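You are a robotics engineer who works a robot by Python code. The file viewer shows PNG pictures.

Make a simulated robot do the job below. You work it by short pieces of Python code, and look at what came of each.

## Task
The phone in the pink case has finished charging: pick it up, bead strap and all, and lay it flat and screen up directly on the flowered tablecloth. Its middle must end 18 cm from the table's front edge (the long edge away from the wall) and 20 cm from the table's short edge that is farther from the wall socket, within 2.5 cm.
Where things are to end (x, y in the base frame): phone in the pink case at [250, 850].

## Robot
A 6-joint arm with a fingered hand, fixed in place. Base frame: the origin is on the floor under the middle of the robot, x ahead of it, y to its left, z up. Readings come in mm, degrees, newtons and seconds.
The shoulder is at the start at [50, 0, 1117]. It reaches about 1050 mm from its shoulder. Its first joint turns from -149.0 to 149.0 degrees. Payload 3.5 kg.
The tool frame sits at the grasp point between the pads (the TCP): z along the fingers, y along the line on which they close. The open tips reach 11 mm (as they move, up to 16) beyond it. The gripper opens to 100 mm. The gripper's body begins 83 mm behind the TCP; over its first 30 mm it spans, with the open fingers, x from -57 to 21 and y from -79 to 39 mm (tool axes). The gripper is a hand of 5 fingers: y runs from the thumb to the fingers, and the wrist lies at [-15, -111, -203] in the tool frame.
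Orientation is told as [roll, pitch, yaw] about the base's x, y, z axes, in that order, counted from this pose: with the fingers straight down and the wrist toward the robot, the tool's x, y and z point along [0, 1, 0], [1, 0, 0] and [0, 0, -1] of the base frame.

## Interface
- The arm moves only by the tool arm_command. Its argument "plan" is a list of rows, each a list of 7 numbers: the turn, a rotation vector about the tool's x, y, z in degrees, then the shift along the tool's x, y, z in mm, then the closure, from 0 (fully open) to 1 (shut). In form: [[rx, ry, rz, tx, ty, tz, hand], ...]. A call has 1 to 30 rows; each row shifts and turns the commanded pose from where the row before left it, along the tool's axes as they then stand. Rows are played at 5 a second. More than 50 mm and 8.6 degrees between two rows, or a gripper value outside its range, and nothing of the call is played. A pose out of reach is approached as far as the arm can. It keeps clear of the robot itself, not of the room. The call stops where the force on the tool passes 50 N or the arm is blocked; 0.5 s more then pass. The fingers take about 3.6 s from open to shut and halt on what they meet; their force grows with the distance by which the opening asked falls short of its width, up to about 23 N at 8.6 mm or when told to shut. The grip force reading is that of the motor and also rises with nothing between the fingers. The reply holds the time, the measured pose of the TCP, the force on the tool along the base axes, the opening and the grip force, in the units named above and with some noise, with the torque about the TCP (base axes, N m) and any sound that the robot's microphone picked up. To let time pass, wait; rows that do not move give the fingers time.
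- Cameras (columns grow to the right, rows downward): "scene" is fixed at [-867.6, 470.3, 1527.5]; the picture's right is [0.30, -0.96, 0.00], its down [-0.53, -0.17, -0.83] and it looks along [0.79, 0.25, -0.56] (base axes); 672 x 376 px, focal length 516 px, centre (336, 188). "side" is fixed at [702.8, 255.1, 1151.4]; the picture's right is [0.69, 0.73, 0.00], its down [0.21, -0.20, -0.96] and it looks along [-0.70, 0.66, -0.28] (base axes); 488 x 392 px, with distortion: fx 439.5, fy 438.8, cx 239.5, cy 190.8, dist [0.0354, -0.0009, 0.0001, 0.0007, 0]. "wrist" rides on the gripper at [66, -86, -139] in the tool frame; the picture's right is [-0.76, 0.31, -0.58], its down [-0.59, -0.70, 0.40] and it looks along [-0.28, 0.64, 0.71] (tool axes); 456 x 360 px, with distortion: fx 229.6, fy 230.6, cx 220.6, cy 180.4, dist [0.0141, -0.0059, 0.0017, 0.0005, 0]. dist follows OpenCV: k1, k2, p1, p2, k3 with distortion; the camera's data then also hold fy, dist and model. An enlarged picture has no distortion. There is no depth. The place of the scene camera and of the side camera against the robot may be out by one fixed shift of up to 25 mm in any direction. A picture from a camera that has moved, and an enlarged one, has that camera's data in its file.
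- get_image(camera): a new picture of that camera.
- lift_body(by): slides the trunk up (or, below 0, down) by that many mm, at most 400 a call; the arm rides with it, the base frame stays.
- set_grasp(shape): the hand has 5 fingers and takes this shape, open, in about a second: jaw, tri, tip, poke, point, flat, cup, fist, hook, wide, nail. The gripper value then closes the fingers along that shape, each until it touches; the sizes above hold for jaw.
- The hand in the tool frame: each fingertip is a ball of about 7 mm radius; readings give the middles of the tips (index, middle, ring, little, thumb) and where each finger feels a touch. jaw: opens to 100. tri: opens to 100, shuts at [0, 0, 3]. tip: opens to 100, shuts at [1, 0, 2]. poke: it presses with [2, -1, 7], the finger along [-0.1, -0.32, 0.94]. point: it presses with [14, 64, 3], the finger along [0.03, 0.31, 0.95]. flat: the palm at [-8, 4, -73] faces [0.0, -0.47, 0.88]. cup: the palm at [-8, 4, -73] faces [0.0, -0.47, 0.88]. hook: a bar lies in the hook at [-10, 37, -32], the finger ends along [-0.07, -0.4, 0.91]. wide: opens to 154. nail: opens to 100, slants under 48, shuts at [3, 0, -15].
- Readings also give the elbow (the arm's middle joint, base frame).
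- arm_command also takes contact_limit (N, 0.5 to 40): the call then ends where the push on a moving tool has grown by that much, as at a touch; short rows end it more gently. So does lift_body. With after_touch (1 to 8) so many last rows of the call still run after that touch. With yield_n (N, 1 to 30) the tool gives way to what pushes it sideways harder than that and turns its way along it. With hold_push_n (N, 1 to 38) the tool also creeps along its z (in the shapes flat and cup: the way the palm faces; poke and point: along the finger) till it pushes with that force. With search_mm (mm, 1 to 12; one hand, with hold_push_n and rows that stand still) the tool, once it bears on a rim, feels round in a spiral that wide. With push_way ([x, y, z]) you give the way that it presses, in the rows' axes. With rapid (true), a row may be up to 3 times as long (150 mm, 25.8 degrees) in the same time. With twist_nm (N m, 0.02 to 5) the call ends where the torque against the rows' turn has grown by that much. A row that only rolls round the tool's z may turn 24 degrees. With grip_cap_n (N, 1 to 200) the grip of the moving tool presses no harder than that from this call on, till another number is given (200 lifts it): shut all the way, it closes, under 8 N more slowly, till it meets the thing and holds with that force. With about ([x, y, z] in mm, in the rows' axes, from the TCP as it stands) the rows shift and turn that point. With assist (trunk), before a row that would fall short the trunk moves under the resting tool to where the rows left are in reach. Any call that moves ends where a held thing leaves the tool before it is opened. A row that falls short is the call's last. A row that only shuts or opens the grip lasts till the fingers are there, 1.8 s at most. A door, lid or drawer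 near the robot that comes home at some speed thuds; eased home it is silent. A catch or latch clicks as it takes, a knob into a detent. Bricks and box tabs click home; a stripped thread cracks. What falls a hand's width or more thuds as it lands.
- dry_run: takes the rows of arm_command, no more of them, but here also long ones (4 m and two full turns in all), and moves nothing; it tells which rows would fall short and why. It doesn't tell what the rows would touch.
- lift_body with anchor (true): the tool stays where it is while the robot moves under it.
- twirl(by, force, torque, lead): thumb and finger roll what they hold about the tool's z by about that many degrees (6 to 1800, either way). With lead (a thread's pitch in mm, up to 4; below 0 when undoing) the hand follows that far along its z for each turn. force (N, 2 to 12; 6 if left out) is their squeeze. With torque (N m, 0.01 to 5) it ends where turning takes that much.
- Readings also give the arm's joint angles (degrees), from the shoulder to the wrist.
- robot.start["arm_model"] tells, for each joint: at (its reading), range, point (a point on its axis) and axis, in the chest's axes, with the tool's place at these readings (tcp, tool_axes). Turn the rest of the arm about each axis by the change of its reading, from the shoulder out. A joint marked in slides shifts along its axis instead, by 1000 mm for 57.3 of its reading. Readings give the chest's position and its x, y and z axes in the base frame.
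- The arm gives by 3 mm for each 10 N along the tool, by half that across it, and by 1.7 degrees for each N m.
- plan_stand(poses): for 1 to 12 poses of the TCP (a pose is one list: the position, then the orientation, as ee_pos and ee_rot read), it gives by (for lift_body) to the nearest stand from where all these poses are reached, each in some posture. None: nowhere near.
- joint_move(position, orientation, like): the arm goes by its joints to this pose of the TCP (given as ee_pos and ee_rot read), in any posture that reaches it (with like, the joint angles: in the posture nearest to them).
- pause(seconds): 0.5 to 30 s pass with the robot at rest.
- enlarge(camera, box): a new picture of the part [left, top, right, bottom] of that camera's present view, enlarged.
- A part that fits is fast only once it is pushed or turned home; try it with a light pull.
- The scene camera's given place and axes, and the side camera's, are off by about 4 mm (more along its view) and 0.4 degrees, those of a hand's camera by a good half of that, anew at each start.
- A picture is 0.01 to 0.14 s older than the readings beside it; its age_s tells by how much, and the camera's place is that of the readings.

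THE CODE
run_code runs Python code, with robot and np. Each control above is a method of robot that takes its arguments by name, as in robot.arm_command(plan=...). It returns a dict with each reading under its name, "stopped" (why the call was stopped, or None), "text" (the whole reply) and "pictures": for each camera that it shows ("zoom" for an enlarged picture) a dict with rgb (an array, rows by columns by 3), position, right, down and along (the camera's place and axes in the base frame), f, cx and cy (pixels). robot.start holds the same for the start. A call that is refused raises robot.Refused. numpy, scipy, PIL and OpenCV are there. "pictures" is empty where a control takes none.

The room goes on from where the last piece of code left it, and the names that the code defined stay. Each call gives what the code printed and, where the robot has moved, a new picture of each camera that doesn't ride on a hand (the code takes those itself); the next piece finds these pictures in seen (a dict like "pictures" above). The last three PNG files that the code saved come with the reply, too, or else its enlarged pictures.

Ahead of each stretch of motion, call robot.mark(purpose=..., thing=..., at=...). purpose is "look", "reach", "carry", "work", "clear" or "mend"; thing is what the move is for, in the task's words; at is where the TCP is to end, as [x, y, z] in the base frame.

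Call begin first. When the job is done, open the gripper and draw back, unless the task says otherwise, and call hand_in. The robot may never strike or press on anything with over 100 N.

Request:
begin()

```text
The code runs in /workdir/runs/start0.
clock: 0.0
ee_pos: [-97.4, 528.8, 1026.7]
ee_rot: [-0.2, -0.1, 0.0]
force: [-0.2, 0.3, 0.2]
moment: [0.01, -0.01, 0.0]
finger_gap: 99.9
grip_force: 0.1
shape: jaw
fingertips: [[6.3, 54.5, 0.5], [-11.0, 56.8, 3.1], [-28.2, 57.7, 0.5], [-43.6, 53.2, -20.9], [-0.2, -57.9, 3.3]]
joint angles: [-116.7, 101.2, 0.0, 6.0, -36.3, -114.8, 105.0]
elbow: [-163.5, 423.6, 1210.7]
trunk travel left (down, up): [-612.0, 98.0]
chest position: [-1.8, 1.9, 1116.0]
chest axes: [[1.0, 0.0, 0.0011], [0.0, 1.0, -0.0019], [-0.0011, 0.0019, 1.0]]
at 0 s; pictures: scene, side
```

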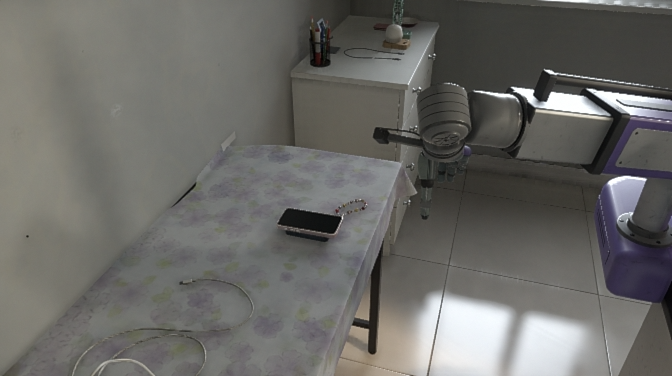

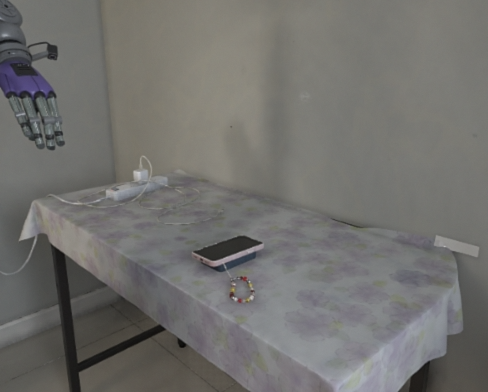

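```python
from PIL import Image
import json
print(robot.start.keys())
print(robot.start['arm_model'])
for k,v in robot.start['pictures'].items():
    print(k,{a:b for a,b in v.items() if a!='rgb'})
z1=robot.enlarge(camera='scene',box=[266,180,378,255])
z2=robot.enlarge(camera='side',box=[180,222,280,312])
w=robot.get_image(camera='wrist')
for n,z in (('z1',z1),('z2',z2),('w0',w)):
    for k,v in z['pictures'].items():
        print(k,v['rgb'].shape,{a:b for a,b in v.items() if a!='rgb'})
        Image.fromarray(v['rgb']).save(n+'.png')
```

```text
dict_keys(['stopped', 'text', 'clock', 'ee_pos', 'ee_rot', 'force', 'moment', 'finger_gap', 'grip_force', 'shape', 'fingertips', 'joint angles', 'elbow', 'trunk travel left (down, up)', 'chest position', 'chest axes', 'pictures', 'arm_model'])
{'at': [-116.7, 101.21, 0.0, 5.96, -36.34, -114.82, 105.04], 'range': [[-147.0, 147.0], [38.0, 138.0], [0.0, 0.0], [0.0, 19.0], [-164.0, 164.0], [-115.0, 115.0], [-172.0, 172.0]], 'point': [[51.1, -1.9, -129.7], [51.3, -2.1, 0.3], [-107.3, 313.2, 71.0], [-161.9, 421.8, 95.4], [-161.9, 421.8, 95.4], [-205.9, 509.4, 115.1], [-166.9, 509.6, 63.1]], 'axis': [[-0.0011, 0.0019, -1.0], [0.8934, 0.4493, -0.0002], [0.0, 0.0, 0.0], [-0.4405, 0.876, 0.1967], [-0.4405, 0.876, 0.1967], [0.7721, 0.2578, 0.5809], [0.6008, 0.0023, -0.7994]], 'slides': [False, False, False, True, False, False, False], 'tcp': [-95.0, 525.0, -87.9], 'tool_axes': [[0.0001, 1.0, 0.0029], [1.0, 0.0, -0.0013], [-0.0013, 0.0029, -1.0]]}
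scene {'position': array([-867.6,  470.3, 1527.5]), 'right': array([ 0.2962, -0.9551,  0.    ]), 'down': array([-0.5333, -0.1654, -0.8296]), 'along': array([ 0.7924,  0.2458, -0.5584]), 'f': 516.5, 'cx': 336.0, 'cy': 188.0, 'age_s': 0.049}
wrist {'position': array([-184.3,  595.1, 1165.1]), 'right': array([ 0.3062, -0.7565,  0.5779]), 'down': array([-0.7024, -0.5893, -0.3994]), 'along': array([ 0.6427, -0.2836, -0.7118]), 'f': 229.6, 'cx': 220.6, 'cy': 180.4, 'fy': 230.6, 'dist': array([ 0.0141, -0.0059,  0.0017,  0.0005,  0.    ]), 'model': 'radial', 'age_s': 0.055}
side {'position': array([ 702.8,  255.1, 1151.4]), 'right': array([0.6864, 0.7272, 0.    ]), 'down': array([ 0.2069, -0.1953, -0.9587]), 'along': array([-0.6972,  0.6581, -0.2845]), 'f': 439.5, 'cx': 239.5, 'cy': 190.8, 'fy': 438.8, 'dist': array([ 0.0354, -0.0009,  0.0001,  0.0007,  0.    ]), 'model': 'radial', 'age_s': 0.028}
zoom (376, 672, 3) {'position': array([-867.6,  470.3, 1527.5]), 'right': array([ 0.2962, -0.9551,  0.    ]), 'down': array([-0.5333, -0.1654, -0.8296]), 'along': array([ 0.7924,  0.2458, -0.5584]), 'f': 2589.5, 'cx': 406.2, 'cy': 40.1, 'age_s': 0.049}
zoom (392, 488, 3) {'position': array([ 702.8,  255.1, 1151.4]), 'right': array([0.6864, 0.7272, 0.    ]), 'down': array([ 0.2069, -0.1953, -0.9587]), 'along': array([-0.6972,  0.6581, -0.2845]), 'f': 1915.6, 'cx': 285.2, 'cy': -136.2, 'age_s': 0.028}
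wrist (360, 456, 3) {'position': array([-184.3,  595.1, 1165.1]), 'right': array([ 0.3062, -0.7565,  0.5779]), 'down': array([-0.7024, -0.5893, -0.3994]), 'along': array([ 0.6427, -0.2836, -0.7118]), 'f': 229.6, 'cx': 220.6, 'cy': 180.4, 'fy': 230.6, 'dist': array([ 0.0141, -0.0059,  0.0017,  0.0005,  0.    ]), 'model': 'radial', 'age_s': 0.055}
at 0 s; pictures: z1.png, z2.png, w0.png
```

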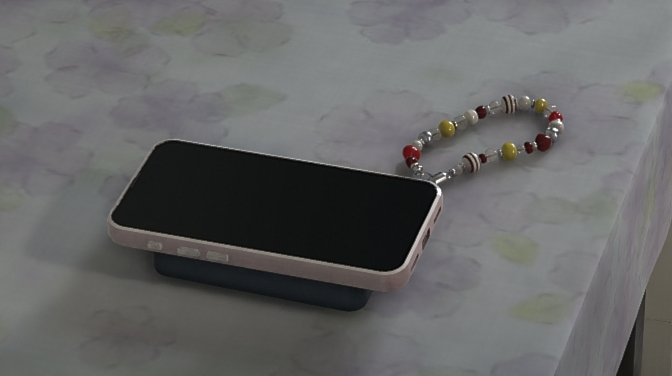

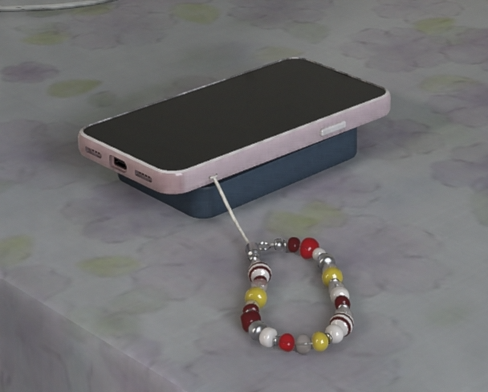

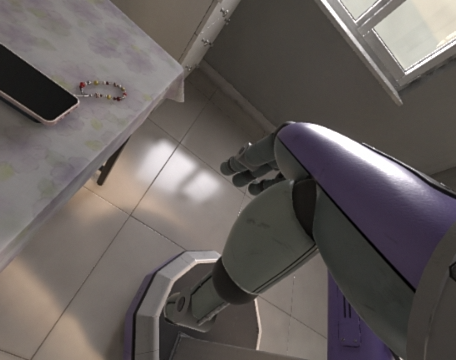

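```python
import cv2
def cam(p): return {a:b for a,b in p.items() if a!='rgb'}
def ray(c,u,v):
    fx=c['f'];fy=c.get('fy',fx)
    if 'dist' in c:
        K=np.array([[fx,0,c['cx']],[0,fy,c['cy']],[0,0,1]])
        x,y=cv2.undistortPoints(np.array([[[u,v]]],float),K,np.array(c['dist'],float))[0,0]
    else: x=(u-c['cx'])/fx;y=(v-c['cy'])/fy
    d=x*np.array(c['right'])+y*np.array(c['down'])+np.array(c['along'])
    return np.array(c['position'],float),d/np.linalg.norm(d)
def onz(c,u,v,z):
    o,d=ray(c,u,v);return o+d*(z-o[2])/d[2]
def tri(*obs):
    A=np.zeros((3,3));b=np.zeros(3);R=[]
    for c,u,v in obs:
        o,d=ray(c,u,v);M=np.eye(3)-np.outer(d,d);A+=M;b+=M@o;R.append((o,M))
    p=np.linalg.solve(A,b)
    return p,[round(float(np.linalg.norm(M@(p-o))),1) for o,M in R]
def proj(c,P):
    q=np.array(P,float)-c['position'];z=q@c['along'];x=q@c['right']/z;y=q@c['down']/z
    if 'dist' in c:
        k1,k2,p1,p2,k3=c['dist'];r2=x*x+y*y;s=1+k1*r2+k2*r2*r2+k3*r2**3
        x,y=x*s+2*p1*x*y+p2*(r2+2*x*x),y*s+p1*(r2+2*y*y)+2*p2*x*y
    return np.array([c['cx']+c['f']*x,c['cy']+c.get('fy',c['f'])*y])
def up(p,name,s=2):
    im=Image.fromarray(p['rgb']);im.resize((im.width*s,im.height*s),Image.LANCZOS).save(name)
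Z1=z1['pictures']['zoom'];Z2=z2['pictures']['zoom'];W0=w['pictures']['wrist']
up(Z1,'a.png');up(Z2,'b.png');up(W0,'c.png',3)
```

```text
at 0 s; pictures: a.png, b.png, c.png
```

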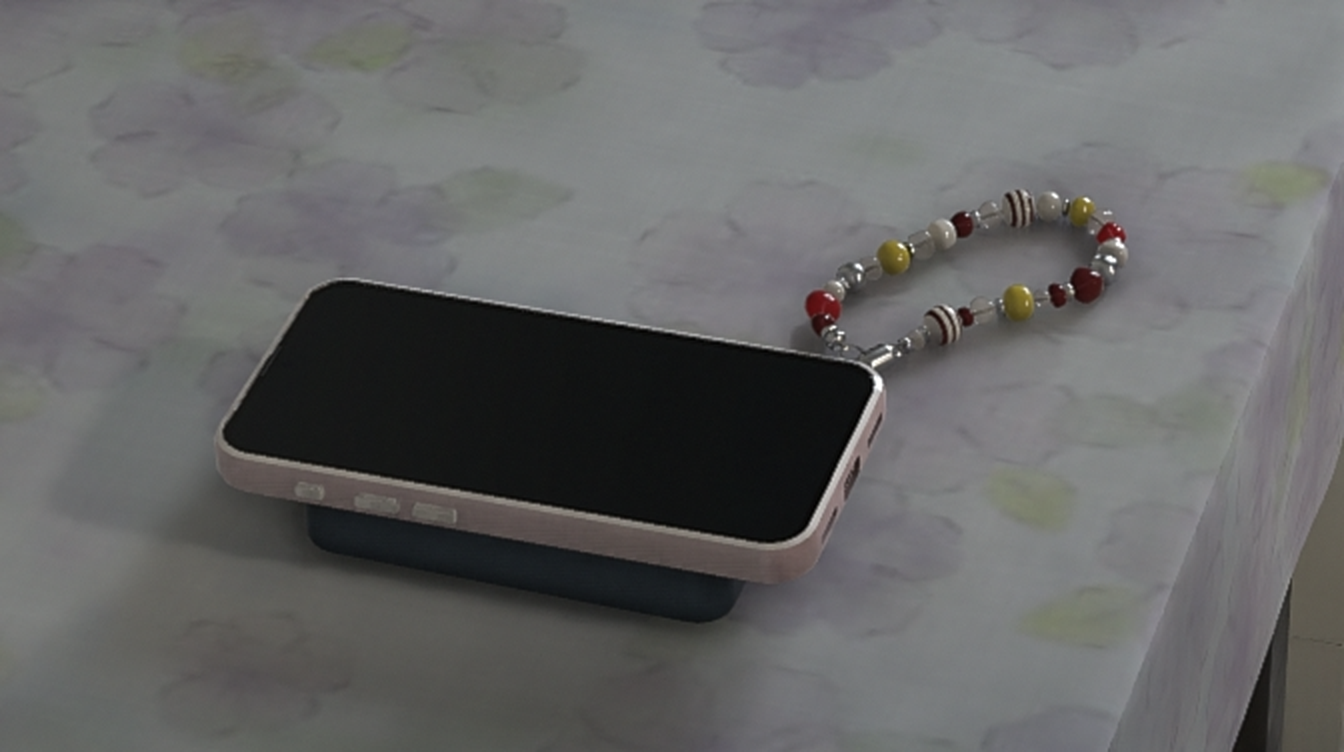

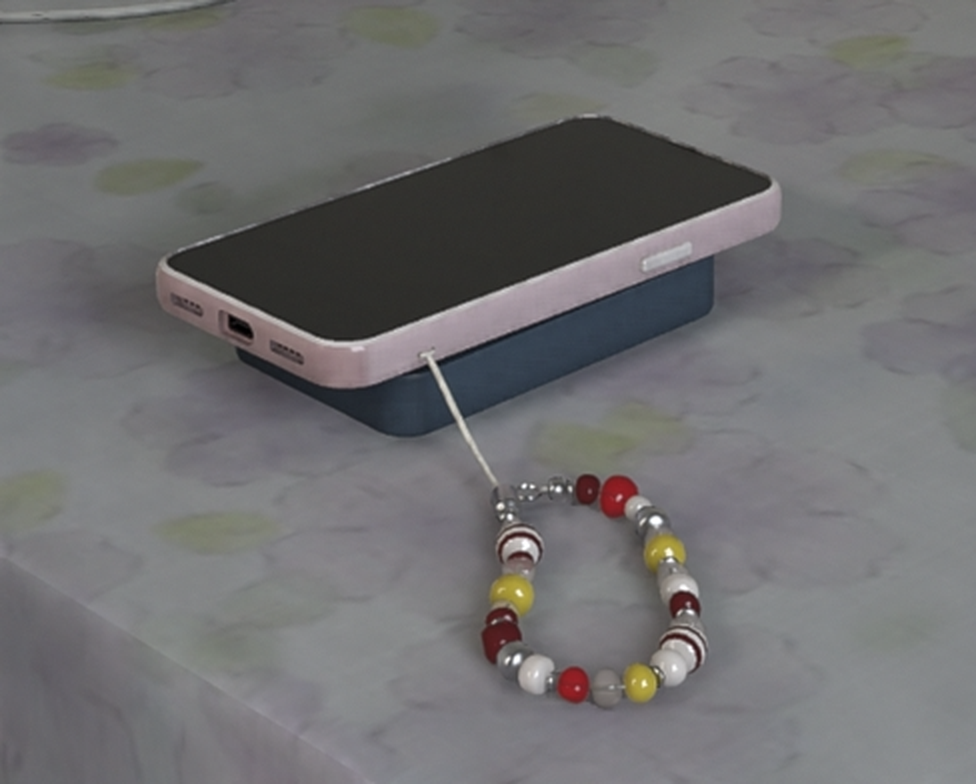

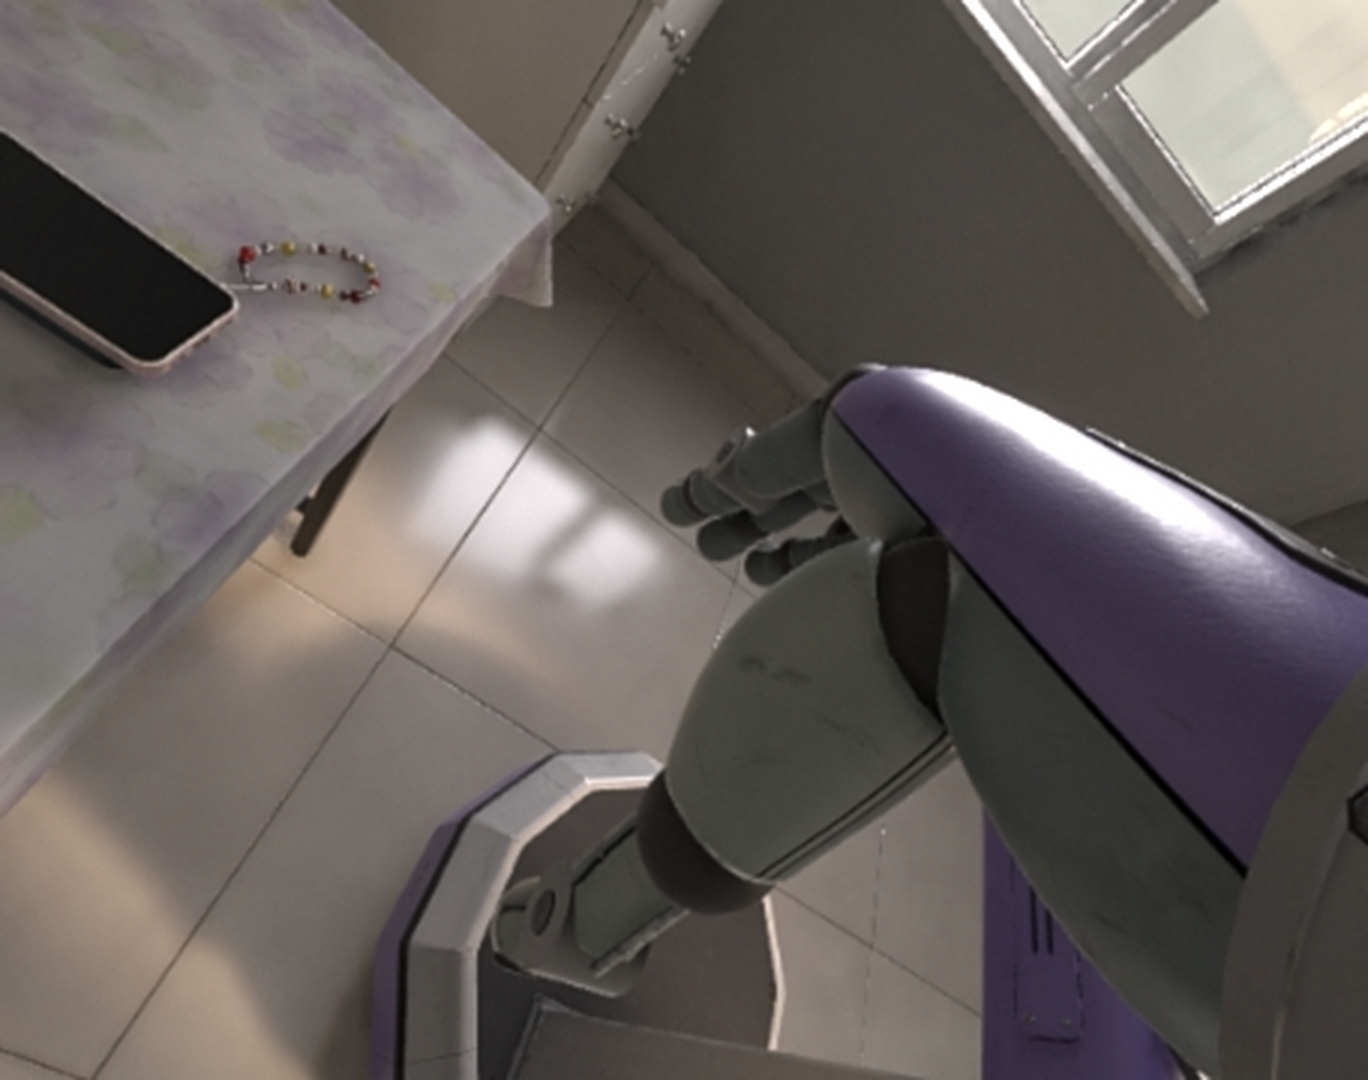

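```python
z3=robot.enlarge(camera='wrist',box=[0,30,140,140]);Z3=z3['pictures']['zoom'];print(cam(Z3))
z4=robot.enlarge(camera='side',box=[0,85,90,160]);Z4=z4['pictures']['zoom'];print(cam(Z4))
z5=robot.enlarge(camera='scene',box=[380,150,500,230]);Z5=z5['pictures']['zoom'];print(cam(Z5))
up(Z3,'a.png',3);up(Z4,'b.png');up(Z5,'c.png')
print(z5['text'])
```

```text
{'position': array([-184.3,  595.1, 1165.1]), 'right': array([ 0.3062, -0.7565,  0.5779]), 'down': array([-0.7024, -0.5893, -0.3994]), 'along': array([ 0.6427, -0.2836, -0.7118]), 'f': 751.6, 'cx': 719.1, 'cy': 490.3, 'age_s': 0.055}
{'position': array([ 702.8,  255.1, 1151.4]), 'right': array([0.6864, 0.7272, 0.    ]), 'down': array([ 0.2069, -0.1953, -0.9587]), 'along': array([-0.6972,  0.6581, -0.2845]), 'f': 2299.2, 'cx': 1253.7, 'cy': 551.5, 'age_s': 0.028}
{'position': array([-867.6,  470.3, 1527.5]), 'right': array([ 0.2962, -0.9551,  0.    ]), 'down': array([-0.5333, -0.1654, -0.8296]), 'along': array([ 0.7924,  0.2458, -0.5584]), 'f': 2427.7, 'cx': -152.8, 'cy': 178.6, 'age_s': 0.049}
4.70 times; it has an f, cx and cy of its own
at 0 s; pictures: a.png, b.png, c.png
```

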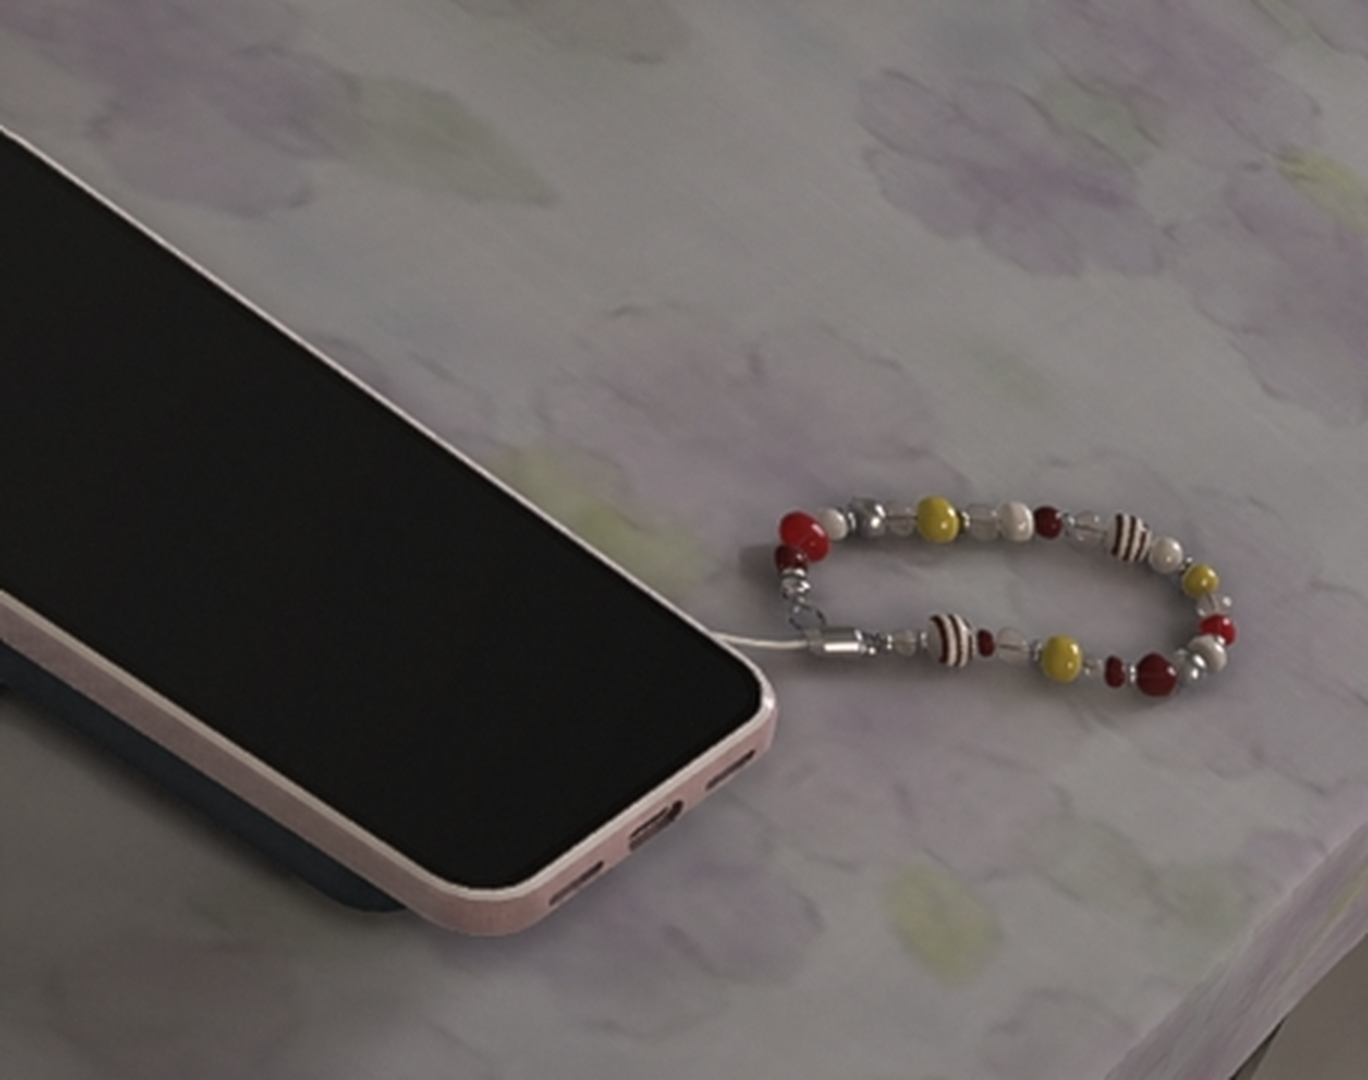

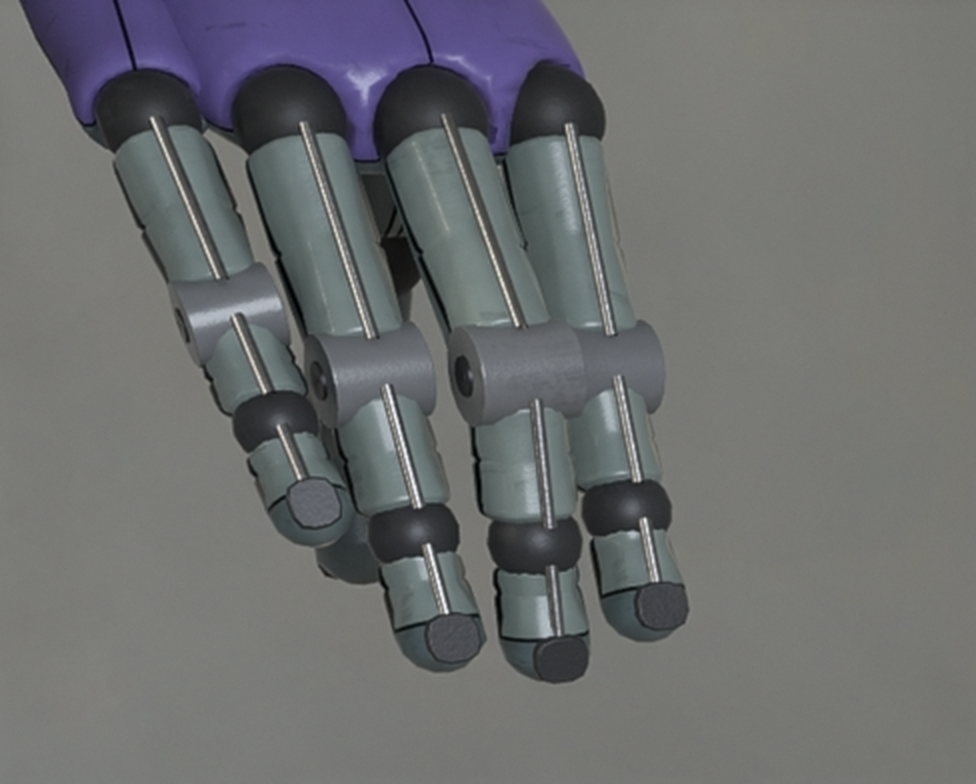

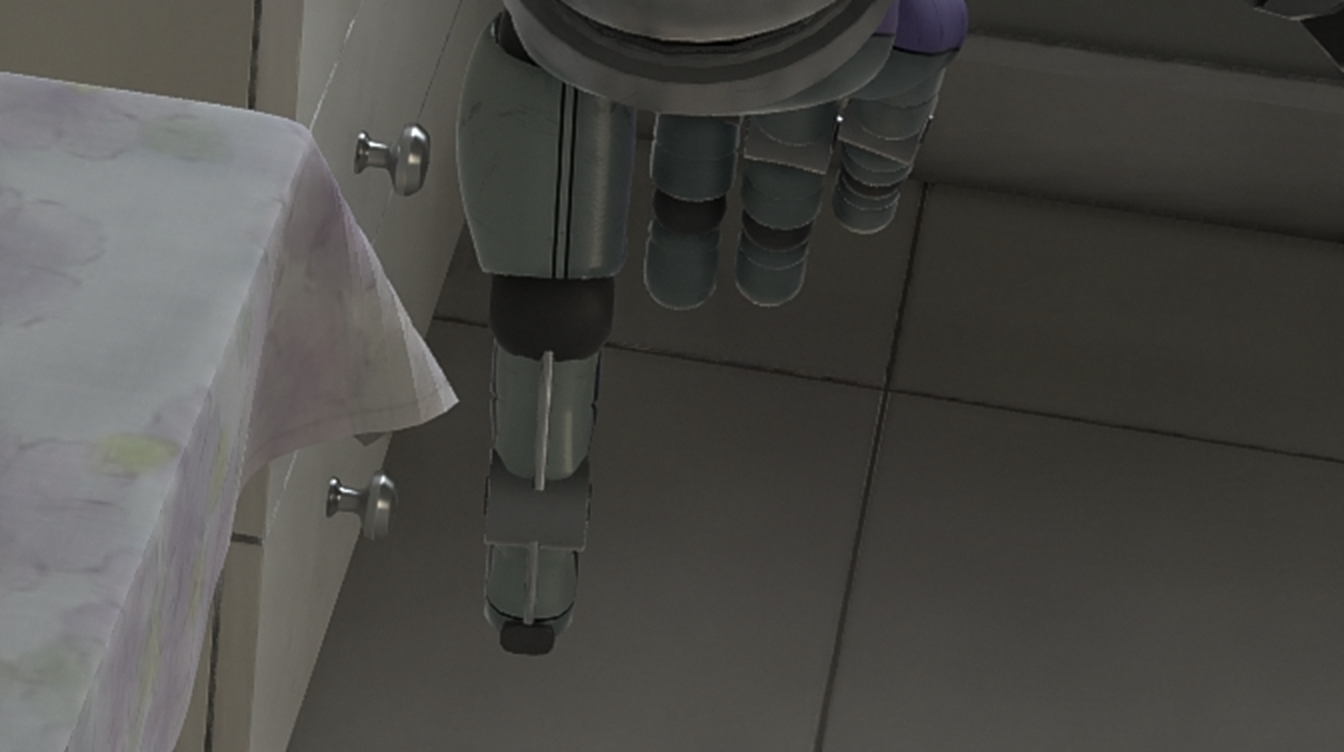

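```python
from scipy.spatial.transform import Rotation as Ro
R0=np.array([[0,1,0],[1,0,0],[0,0,-1]],float).T
def Rof(rpy): return Ro.from_euler('xyz',rpy,degrees=True).as_matrix()@R0
S=robot.start
tips=np.array(S['ee_pos'])+np.array(S['fingertips'])@Rof(S['ee_rot']).T
print(tips)
for t in tips: print(proj(Z4,t)*2,proj(Z5,t)*2)
tobs={1:((545,640),(680,274)),2:((438,628),(771,273)),3:((312,503),(865,201)),4:((358,543),(529,605))}
for i,(a,b) in tobs.items():
    p,e=tri((Z4,a[0]/2,a[1]/2),(Z5,b[0]/2,b[1]/2));print(i,p,e,p-tips[i])
beads={'red':((823,305),(619,495),(804,536)),'y1':((894,257),(664,552),(937,519)),'y2':((1082,211),(640,683),(1200,580)),'y3':((1018,302),(511,594),(1061,658)),'s1':((943,325),(519,546),(951,640)),'s2':((1018,208),(683,648),(1128,537)),'dr':((1087,285),(501,640),(1156,675)),'port':((852,479),(238,326),(657,824))}
for k,(a,b,c) in beads.items():
    A=(Z1,a[0]/2,a[1]/2);B=(Z2,b[0]/2,b[1]/2);C=(Z3,c[0]/3,c[1]/3)
    print(k,[ (np.round(p,1),e) for p,e in (tri(A,B),tri(A,B,C),tri(B,C))])
```

```text
[[ -42.89917197  535.09821629 1026.27313313]
 [ -40.59474304  517.789246   1023.73755537]
 [ -39.69938703  500.59842648 1026.39914547]
 [ -44.23682379  485.27322024 1047.84488448]
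 [-155.29415348  528.58848207 1023.29966875]]
[591.41860002 549.71472017] [627.25551453 179.65506109]
[489.52304124 580.12451134] [716.3918094  198.60185412]
[377.21722104 577.21320943] [807.68978632 198.57312171]
[244.25305209 446.19550099] [900.84590632 127.79549726]
[305.45373832 492.60743208] [570.96226319 519.57816981]
1 [ -46.85809512  524.86852175 1010.85371295] [2.8, 2.8] [ -6.26335208   7.07927575 -12.88384242]
2 [ -47.15371783  508.10769454 1014.76186293] [3.3, 3.3] [ -7.4543308    7.50926806 -11.63728255]
3 [ -50.24853501  492.65581937 1036.01917432] [3.4, 3.4] [ -6.01171122   7.38259913 -11.82571016]
4 [-163.46152078  536.10934579 1010.9507893 ] [3.1, 3.1] [ -8.16736729   7.52086373 -12.34887945]
red [(array([151.7, 786.3, 743.8]), [4.0, 4.0]), (array([156.8, 785.5, 747.1]), [8.6, 1.8, 7.8]), (array([160.3, 784.2, 752.7]), [2.3, 2.3])]
y1 [(array([177.1, 775. , 743.9]), [4.1, 4.1]), (array([182.3, 774.1, 747.6]), [8.9, 1.8, 8.1]), (array([185.8, 772.9, 753.3]), [2.4, 2.4])]
y2 [(array([211.6, 733.9, 743.6]), [4.1, 4.1]), (array([216.9, 733. , 747.6]), [9.1, 1.7, 8.3]), (array([220.6, 732. , 753.4]), [2.5, 2.5])]
y3 [(array([167.5, 739.1, 743.8]), [4.0, 4.0]), (array([173. , 738.2, 747.3]), [8.8, 2.0, 7.9]), (array([176.7, 737. , 753.1]), [2.1, 2.1])]
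s1 [(array([152.9, 754.9, 743.4]), [4.0, 4.0]), (array([158.5, 753.9, 746.9]), [8.8, 2.0, 7.9]), (array([162.2, 752.6, 752.7]), [2.2, 2.2])]
s2 [(array([207.9, 750.1, 743.6]), [4.0, 4.0]), (array([213.1, 749.1, 747.6]), [9.1, 1.6, 8.4]), (array([216.8, 747.9, 753.4]), [2.6, 2.6])]
dr [(array([180.1, 724.5, 743.8]), [4.3, 4.3]), (array([185.7, 723.5, 747.5]), [9.2, 2.1, 8.1]), (array([189.5, 722.6, 753.4]), [2.2, 2.2])]
port [(array([ 60.5, 751.4, 764.5]), [4.3, 4.3]), (array([ 66.8, 750.4, 767. ]), [8.7, 2.9, 7.3]), (array([ 70.7, 749.1, 772.9]), [1.3, 1.3])]
at 0 s; pictures: none, as the robot has not moved
```

```python
from scipy.optimize import least_squares
def adj(c,dp,dr):
    c=dict(c);R=Ro.from_rotvec(np.radians(dr)).as_matrix()
    c['position']=np.array(c['position'])+dp
    for k in('right','down','along'):c[k]=R@np.array(c[k])
    return c
def U(p,s): return ((p[0]+.5)/s-.5,(p[1]+.5)/s-.5)
bk=list(beads)
def mk(x):
    return (lambda c:adj(c,x[0:3]+x[3:6],x[6:9])),(lambda c:adj(c,x[0:3]+x[9:12],x[12:15])),(lambda c:adj(c,x[15:18],x[18:21]))
def res(x):
    sc,sd,wr=mk(x)
    r=list(x[0:3]/15)+list(x[3:6]/3)+list(x[6:9]/.3)+list(x[9:12]/3)+list(x[12:15]/.3)+list(x[15:18]/1.7)+list(x[18:21]/.2)
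    for i,(a,b) in tobs.items():
        r+=list((proj(sd(Z4),tips[i])-U(a,2))/2.5)+list((proj(sc(Z5),tips[i])-U(b,2))/2.5)
    for j,k in enumerate(bk):
        P=x[21+3*j:24+3*j];a,b,c=beads[k]
        r+=list(proj(sc(Z1),P)-U(a,2))+list(proj(sd(Z2),P)-U(b,2))+list(proj(wr(Z3),P)-U(c,3))
    return np.array(r)
x0=np.zeros(21+3*len(bk));x0[21:]=np.tile([170,750,755],len(bk))
o=least_squares(res,x0);X=o.x
np.set_printoptions(precision=2,suppress=True)
print(X.reshape(-1,3),o.cost)
sc,sd,wr=mk(X)
# top rim's inner edge (screen outline) points, in the x2 / x3 pictures
E={'L':[(sc(Z1),U((260,455),2)),(sc(Z1),U((500,498),2)),(sc(Z1),U((740,540),2)),(sd(Z2),U((200,247),2)),(sd(Z2),U((560,124),2)),(wr(Z3),U((5,592),3)),(wr(Z3),U((430,875),3))],
'R':[(sc(Z1),U((380,285),2)),(sc(Z1),U((830,360),2)),(sd(Z2),U((380,334),2)),(sd(Z2),U((750,196),2)),(wr(Z3),U((5,137),3)),(wr(Z3),U((720,647),3))],
'B':[(sc(Z1),U((870,397),2)),(sc(Z1),U((812,518),2)),(sd(Z2),U((180,271),2)),(sd(Z2),U((300,330),2)),(wr(Z3),U((740,726),3)),(wr(Z3),U((545,868),3))],
'T':[(sc(Z1),U((303,302),2)),(sc(Z1),U((230,417),2)),(sd(Z2),U((630,125),2)),(sd(Z2),U((760,176),2))]}
def rp(x):
    cx,cy,z,a,W,L=x;a=np.radians(a);ex=np.array([np.cos(a),np.sin(a)]);ey=np.array([-np.sin(a),np.cos(a)]);r=[]
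    for k,v in E.items():
        for c,p in v:
            q=onz(c,*p,z)[:2]-[cx,cy]
            r.append({'L':q@ex+W/2,'R':q@ex-W/2,'B':q@ey+L/2,'T':q@ey-L/2}[k])
    return r
o=least_squares(rp,[60,820,780,0,72,150]);print(o.x,np.array(o.fun))
PH=o.x
SC=S['pictures']['scene'];SD=S['pictures']['side']
up(SC,'a.png');up(SD,'b.png',3)
```

```text
[[ 10.65 -10.26  11.74]
 [  0.33  -0.2   -0.07]
 [  0.37   0.02   0.21]
 [  0.09  -0.21   0.53]
 [ -0.02  -0.05   0.07]
 [ -0.38  -1.42  -0.29]
 [ -0.14   0.09  -0.25]
 [159.25 781.42 755.12]
 [184.83 770.24 755.24]
 [219.5  729.31 754.8 ]
 [175.22 734.23 755.1 ]
 [160.7  749.85 754.82]
 [215.78 745.45 754.88]
 [187.93 719.68 755.09]
 [ 68.34 745.69 776.22]] 7.114813343076308
[ 68.23 821.27 779.87   0.23  70.11 143.51] [-1.84 -0.79  0.59 -0.05  3.56 -1.   -0.48  0.37  2.96 -3.87 -0.13 -0.8
  1.47 -0.15 -0.53  0.93  1.07 -0.4  -0.93  1.92  1.28 -1.81 -1.39]
at 0 s; pictures: a.png, b.png
```

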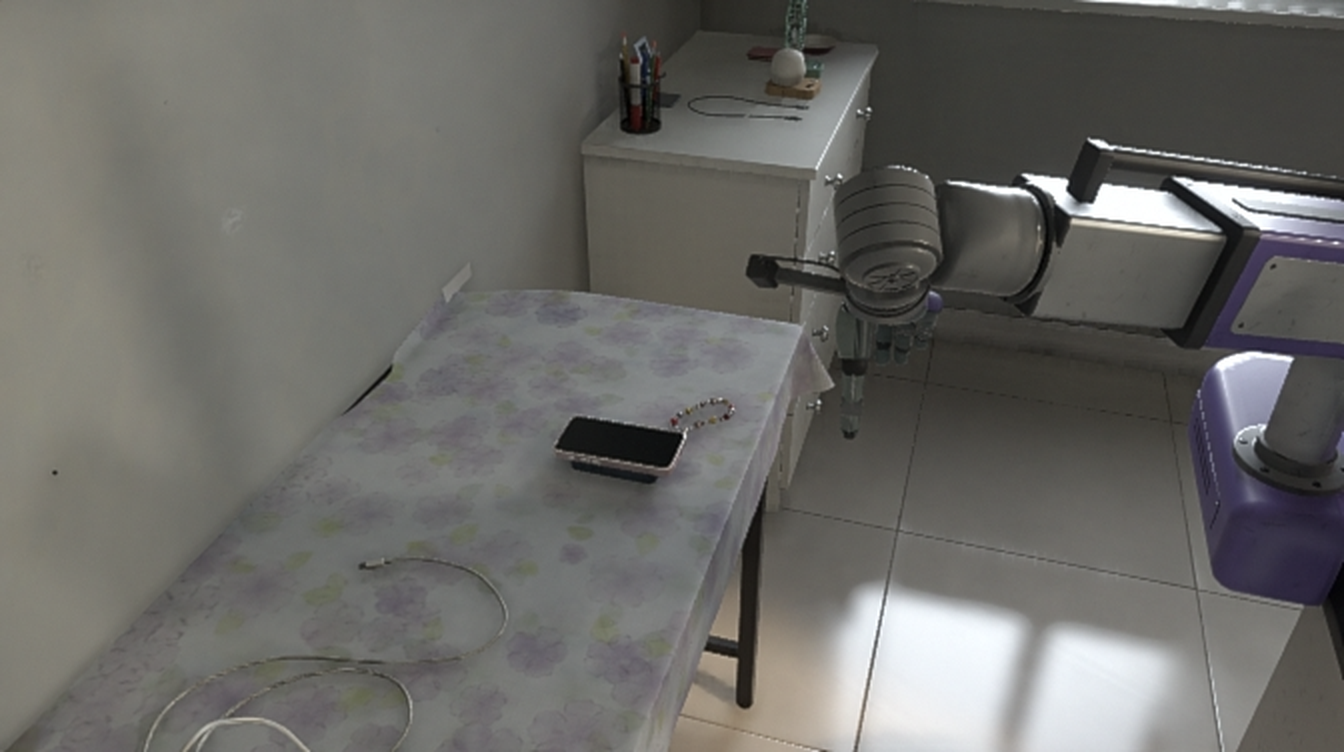

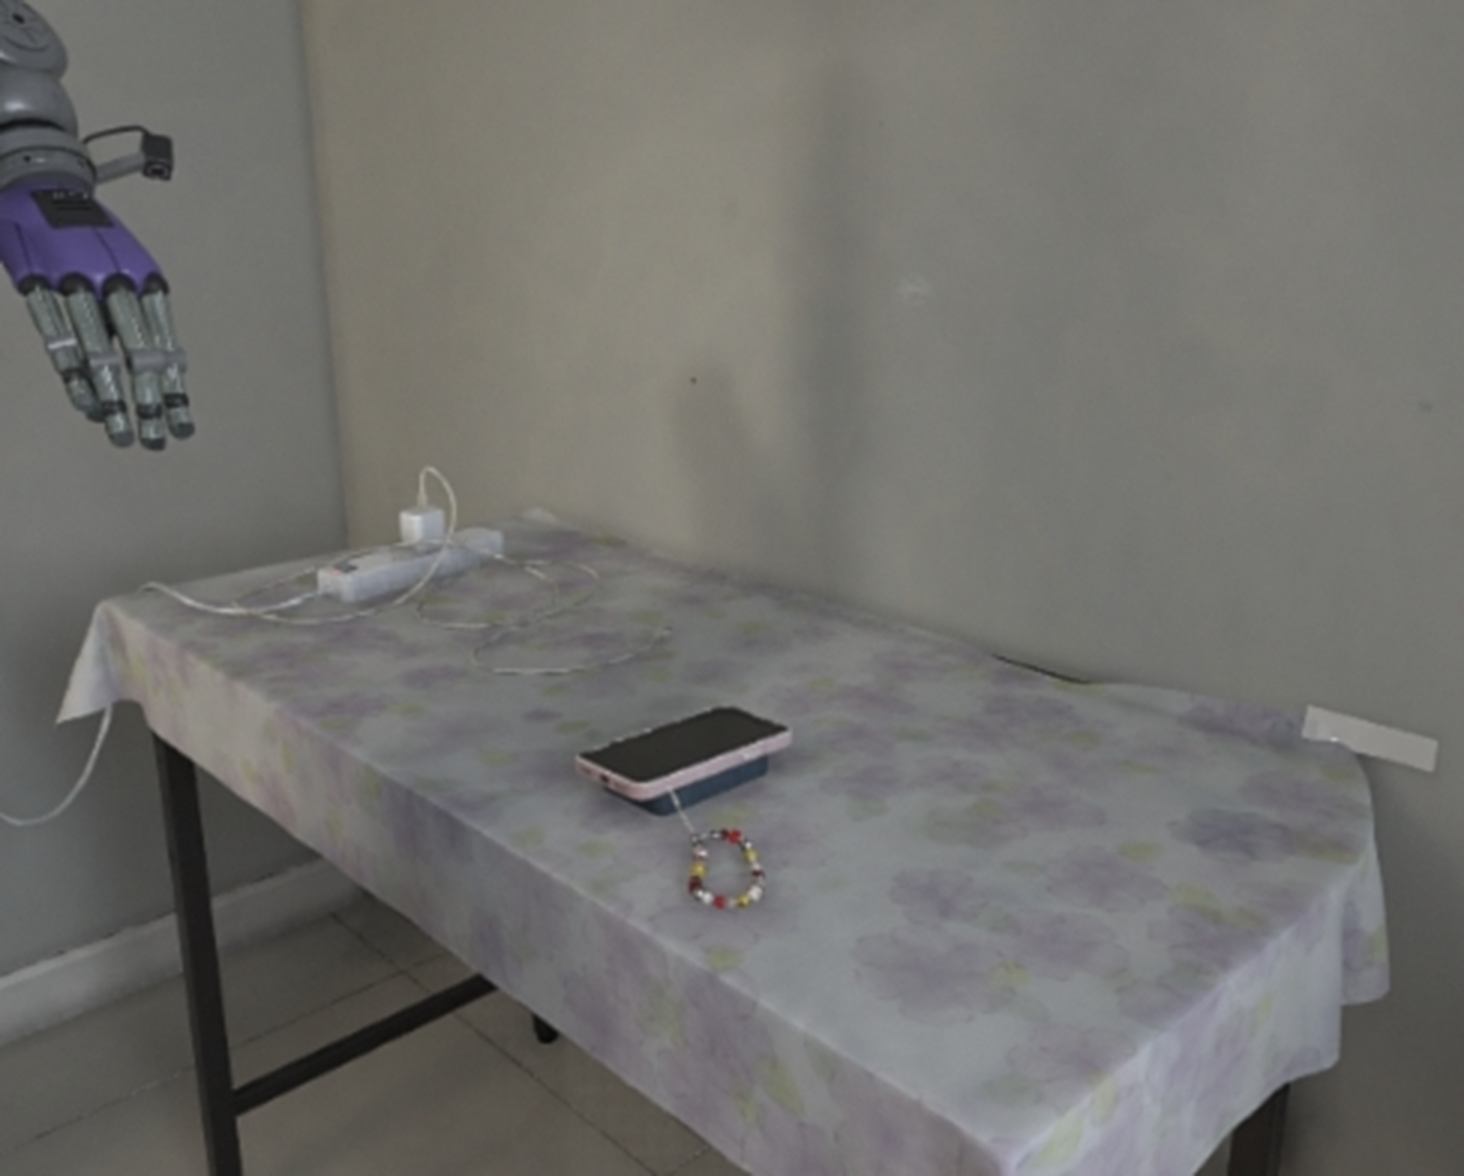

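```python
def rect(c,O,eu,ev,nu,nv,s):
    uu,vv=np.meshgrid(np.arange(nu*s)/s,np.arange(nv*s)/s)
    P=np.array(O,float)+uu[...,None]*np.array(eu,float)+vv[...,None]*np.array(ev,float)
    m=proj(c,P).astype(np.float32)
    return cv2.remap(c['rgb'],m[0],m[1],cv2.INTER_CUBIC)
def grid(im,s,step=10):
    im=np.clip(im.astype(float)*1.5,0,255).astype(np.uint8)
    im[::s*step,::3]=[0,255,0];im[::3,::s*step]=[0,255,0];return im
ims=[grid(rect(c,[10,910,781.5],[1,0,0],[0,-1,0],120,180,4),4) for c in (sc(Z1),sd(Z2),wr(Z3))]
Image.fromarray(np.hstack(ims)).save('a.png')
ims=[grid(rect(sc(Z1),[30.5,730,800],[0,1,0],[0,0,-1],180,60,7),7),grid(rect(sd(Z2),[106,730,800],[0,1,0],[0,0,-1],180,60,7),7)]
Image.fromarray(np.vstack(ims)).save('b.png')
for p in [(105,603),(500,848),(1005,1160),(1250,950)]: print(onz(sd(SD),*U(p,3),750))
for p in [(802,326),(640,750),(620,299)]: print(onz(sc(SC),*U(p,2),750))
```

```text
[-648.15  669.92  750.  ]
[ 58.12 667.24 750.  ]
[445.68 668.95 750.  ]
[442.04 907.   750.  ]
[447.51 674.36 750.  ]
[-314.27  665.82  750.  ]
[445.64 959.25 750.  ]
at 0 s; pictures: a.png, b.png
```

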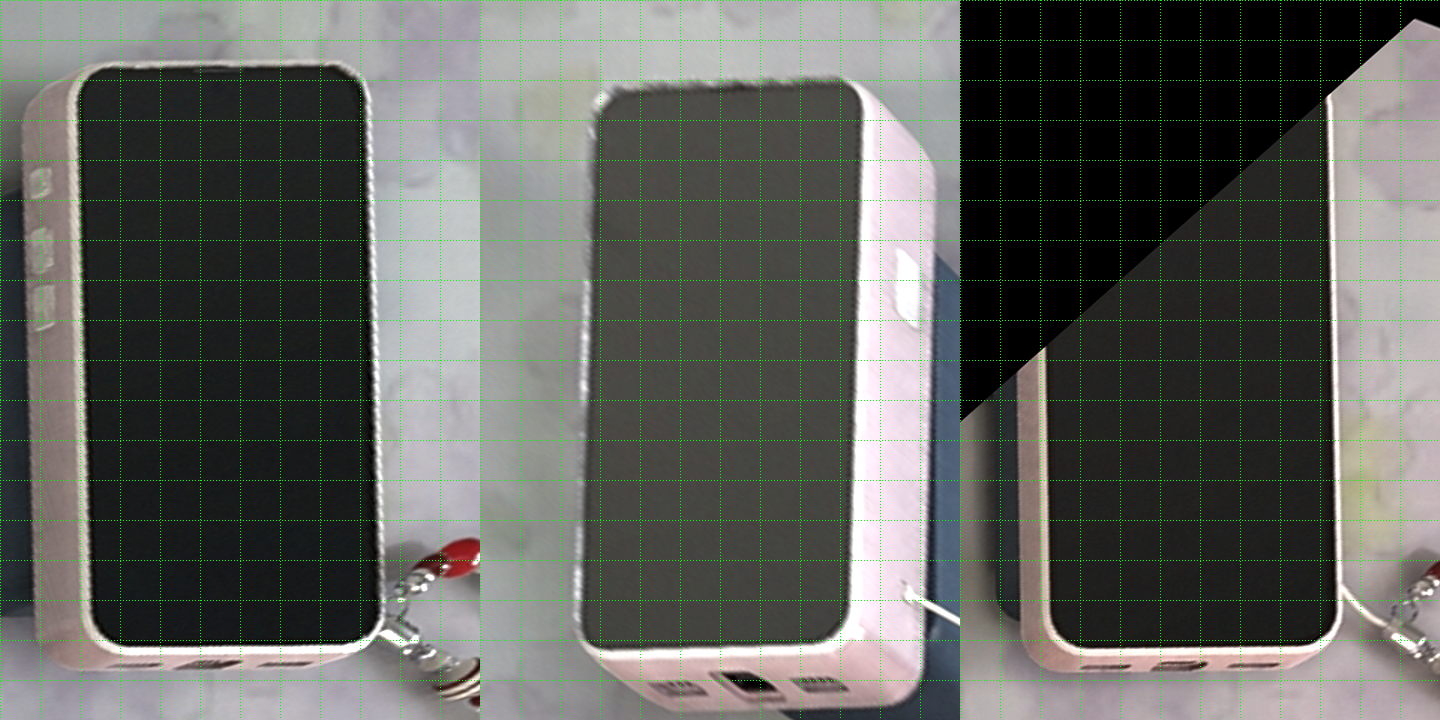

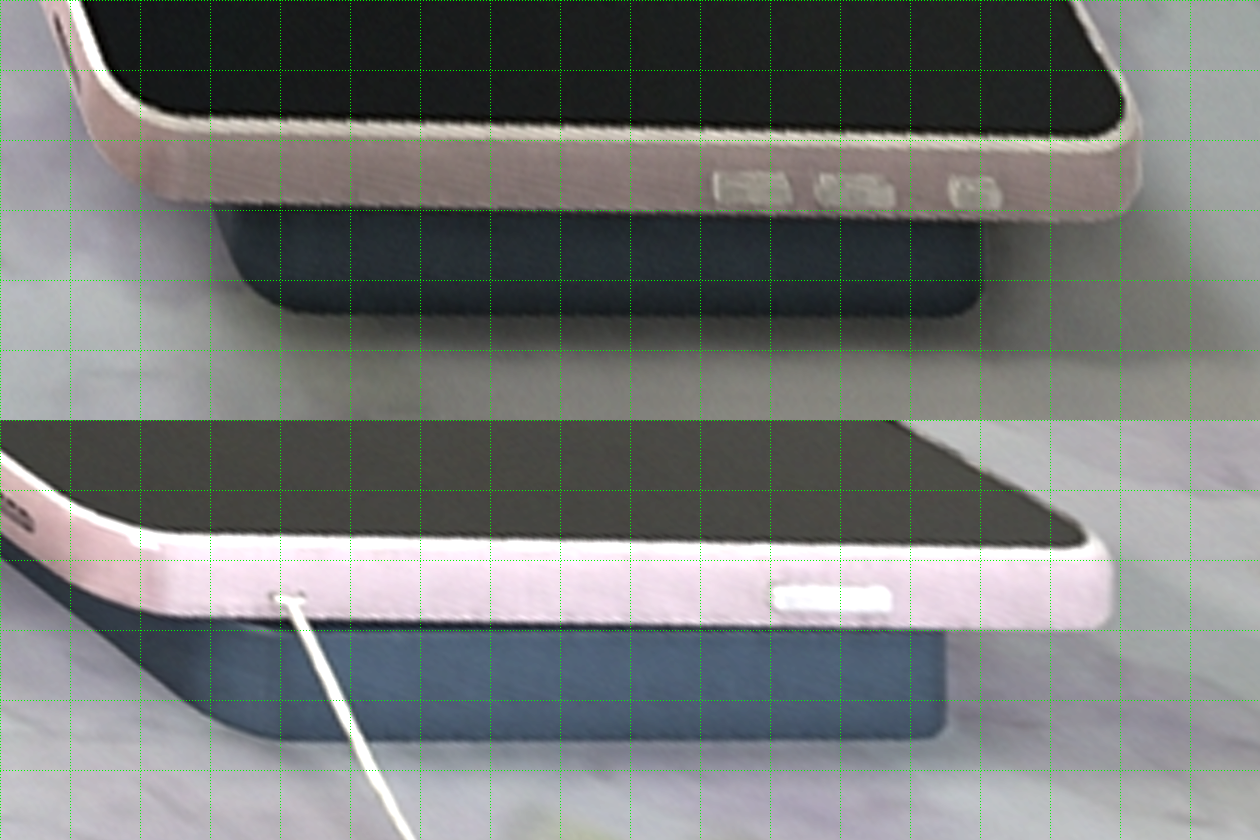

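```python
def fitphone(E,x0):
    def rp(x):
        C=x[:3];R=Ro.from_euler('xyz',x[3:6],degrees=True).as_matrix();W,L=x[6:8];r=[]
        for k,v in E.items():
            for c,p in v:
                o,d=ray(c,*p);n=R[:,2];q=R.T@(o+d*((C-o)@n)/(d@n)-C)
                r.append({'L':q[0]+W/2,'R':q[0]-W/2,'B':q[1]+L/2,'T':q[1]-L/2}[k])
        return r
    o=least_squares(rp,x0);return o.x,np.array(o.fun)
print(*fitphone(E,[68,821,781,0,0,0,71,147]))
def rows_to(p0,Rs,pts,Re=None,h0=0,h1=None,fr=None):
    n=len(pts);Re=Rs if Re is None else Re;h1=h0 if h1 is None else h1
    rv=Ro.from_matrix(Rs.T@Re).as_rotvec();out=[];p=np.array(p0,float);R=Rs
    fr=np.arange(1,n+1)/n if fr is None else fr
    for q,f in zip(pts,fr):
        Rn=Rs@Ro.from_rotvec(rv*f).as_matrix()
        out.append([*np.degrees(Ro.from_matrix(R.T@Rn).as_rotvec()),*(R.T@(np.array(q)-p)),h0+(h1-h0)*f]);p=np.array(q,float);R=Rn
    return [[float(a) for a in r] for r in out]
def bez(P,n,ease=True):
    P=np.array(P,float);t=np.linspace(0,1,400)[:,None];Q=[p[None] for p in P]
    while len(Q)>1:Q=[(1-t)*a+t*b for a,b in zip(Q,Q[1:])]
    C=Q[0];s=np.r_[0,np.cumsum(np.linalg.norm(np.diff(C,axis=0),axis=1))]
    u=np.arange(1,n+1)/n
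    if ease:u=u*u*(3-2*u)
    return np.array([np.interp(u*s[-1],s,C[:,i]) for i in range(3)]).T
pl=rows_to(S['ee_pos'],R0,[[0,700,960],[68,818,840],[68,818,782],[68,818,850],[200,815,940],[330,820,910],[250,847,762],[250,847,900]])
print(robot.dry_run(plan=pl)['text'])
print(robot.plan_stand(poses=[[68,818,782,0,0,0],[330,820,920,0,0,0],[250,847,762,0,0,0]])['text'])
```

```text
[ 68.2  821.53 779.91  -1.15  -1.42   0.13  69.94 146.14] [ 0.37  0.12  0.22  0.72 -0.24 -0.55 -0.65  0.69  0.54 -0.2  -0.64 -0.51
  0.13  0.13  0.11  0.79 -0.54 -0.17 -0.32  0.88  0.82 -0.06 -1.64]
would fall short: row 6, 7, 8 (row 6: joint 3 at its end (1 is at the shoulder); short by 12.0 mm and 0.0 degrees; no clear posture reaches the last pose from here; it does with the tool turned by [30.0, 0.0, 0.0] degrees about the base axes; with assist the robot looks for a place from which the rows are in reach)
fingertips at the last pose, as now bent (base frame): [[306.0, 852.0, 901.0], [308.0, 835.0, 897.0], [308.0, 818.0, 901.0], [304.0, 803.0, 922.0], [193.0, 846.0, 898.0]]
by: None
at 0 s; pictures: scene, side
```

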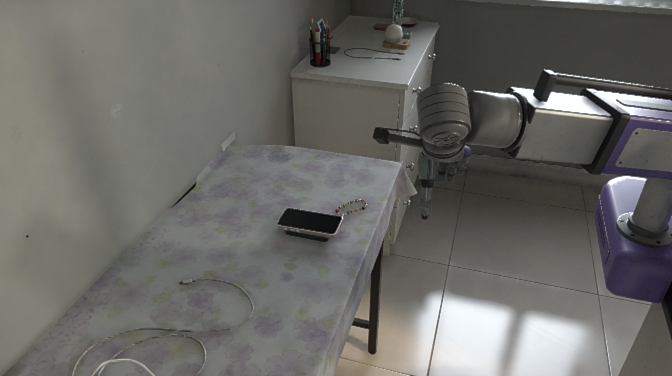

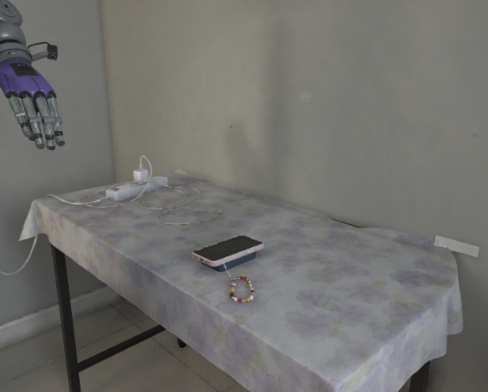

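```python
Rg=Rof([2.5,0,0.3]);Rp=Rof([2.5,0,45])
Rs=Rof(S['ee_rot'])
pre=np.array([68,815,825.])
app=rows_to(S['ee_pos'],Rs,bez([S['ee_pos'],[0,700,960],[68,815,900],pre],16),Rg,0,0.08)
print(np.linalg.norm(np.array(app)[:,3:6],axis=1))
pl=app+rows_to(pre,Rg,[[68,815,780],[68,815,850]])+rows_to([68,815,850],Rg,[[200,835,920],[335,855,900]],Rp)+rows_to([335,855,900],Rp,[[254,846,790],[254,846,758],[254,846,900]])
print(robot.dry_run(plan=pl)['text'])
```

```text
[ 4.53 12.8  19.89 25.8  30.53 34.07 36.44 37.62 37.62 36.43 34.06 30.5
 25.75 19.84 12.78  4.53]
every row is in reach
fingertips at the last pose, as now bent (base frame): [[289.0, 889.0, 902.0], [303.0, 878.0, 897.0], [315.0, 866.0, 900.0], [323.0, 852.0, 920.0], [214.0, 805.0, 898.0]]
at 0 s; pictures: scene, side
```

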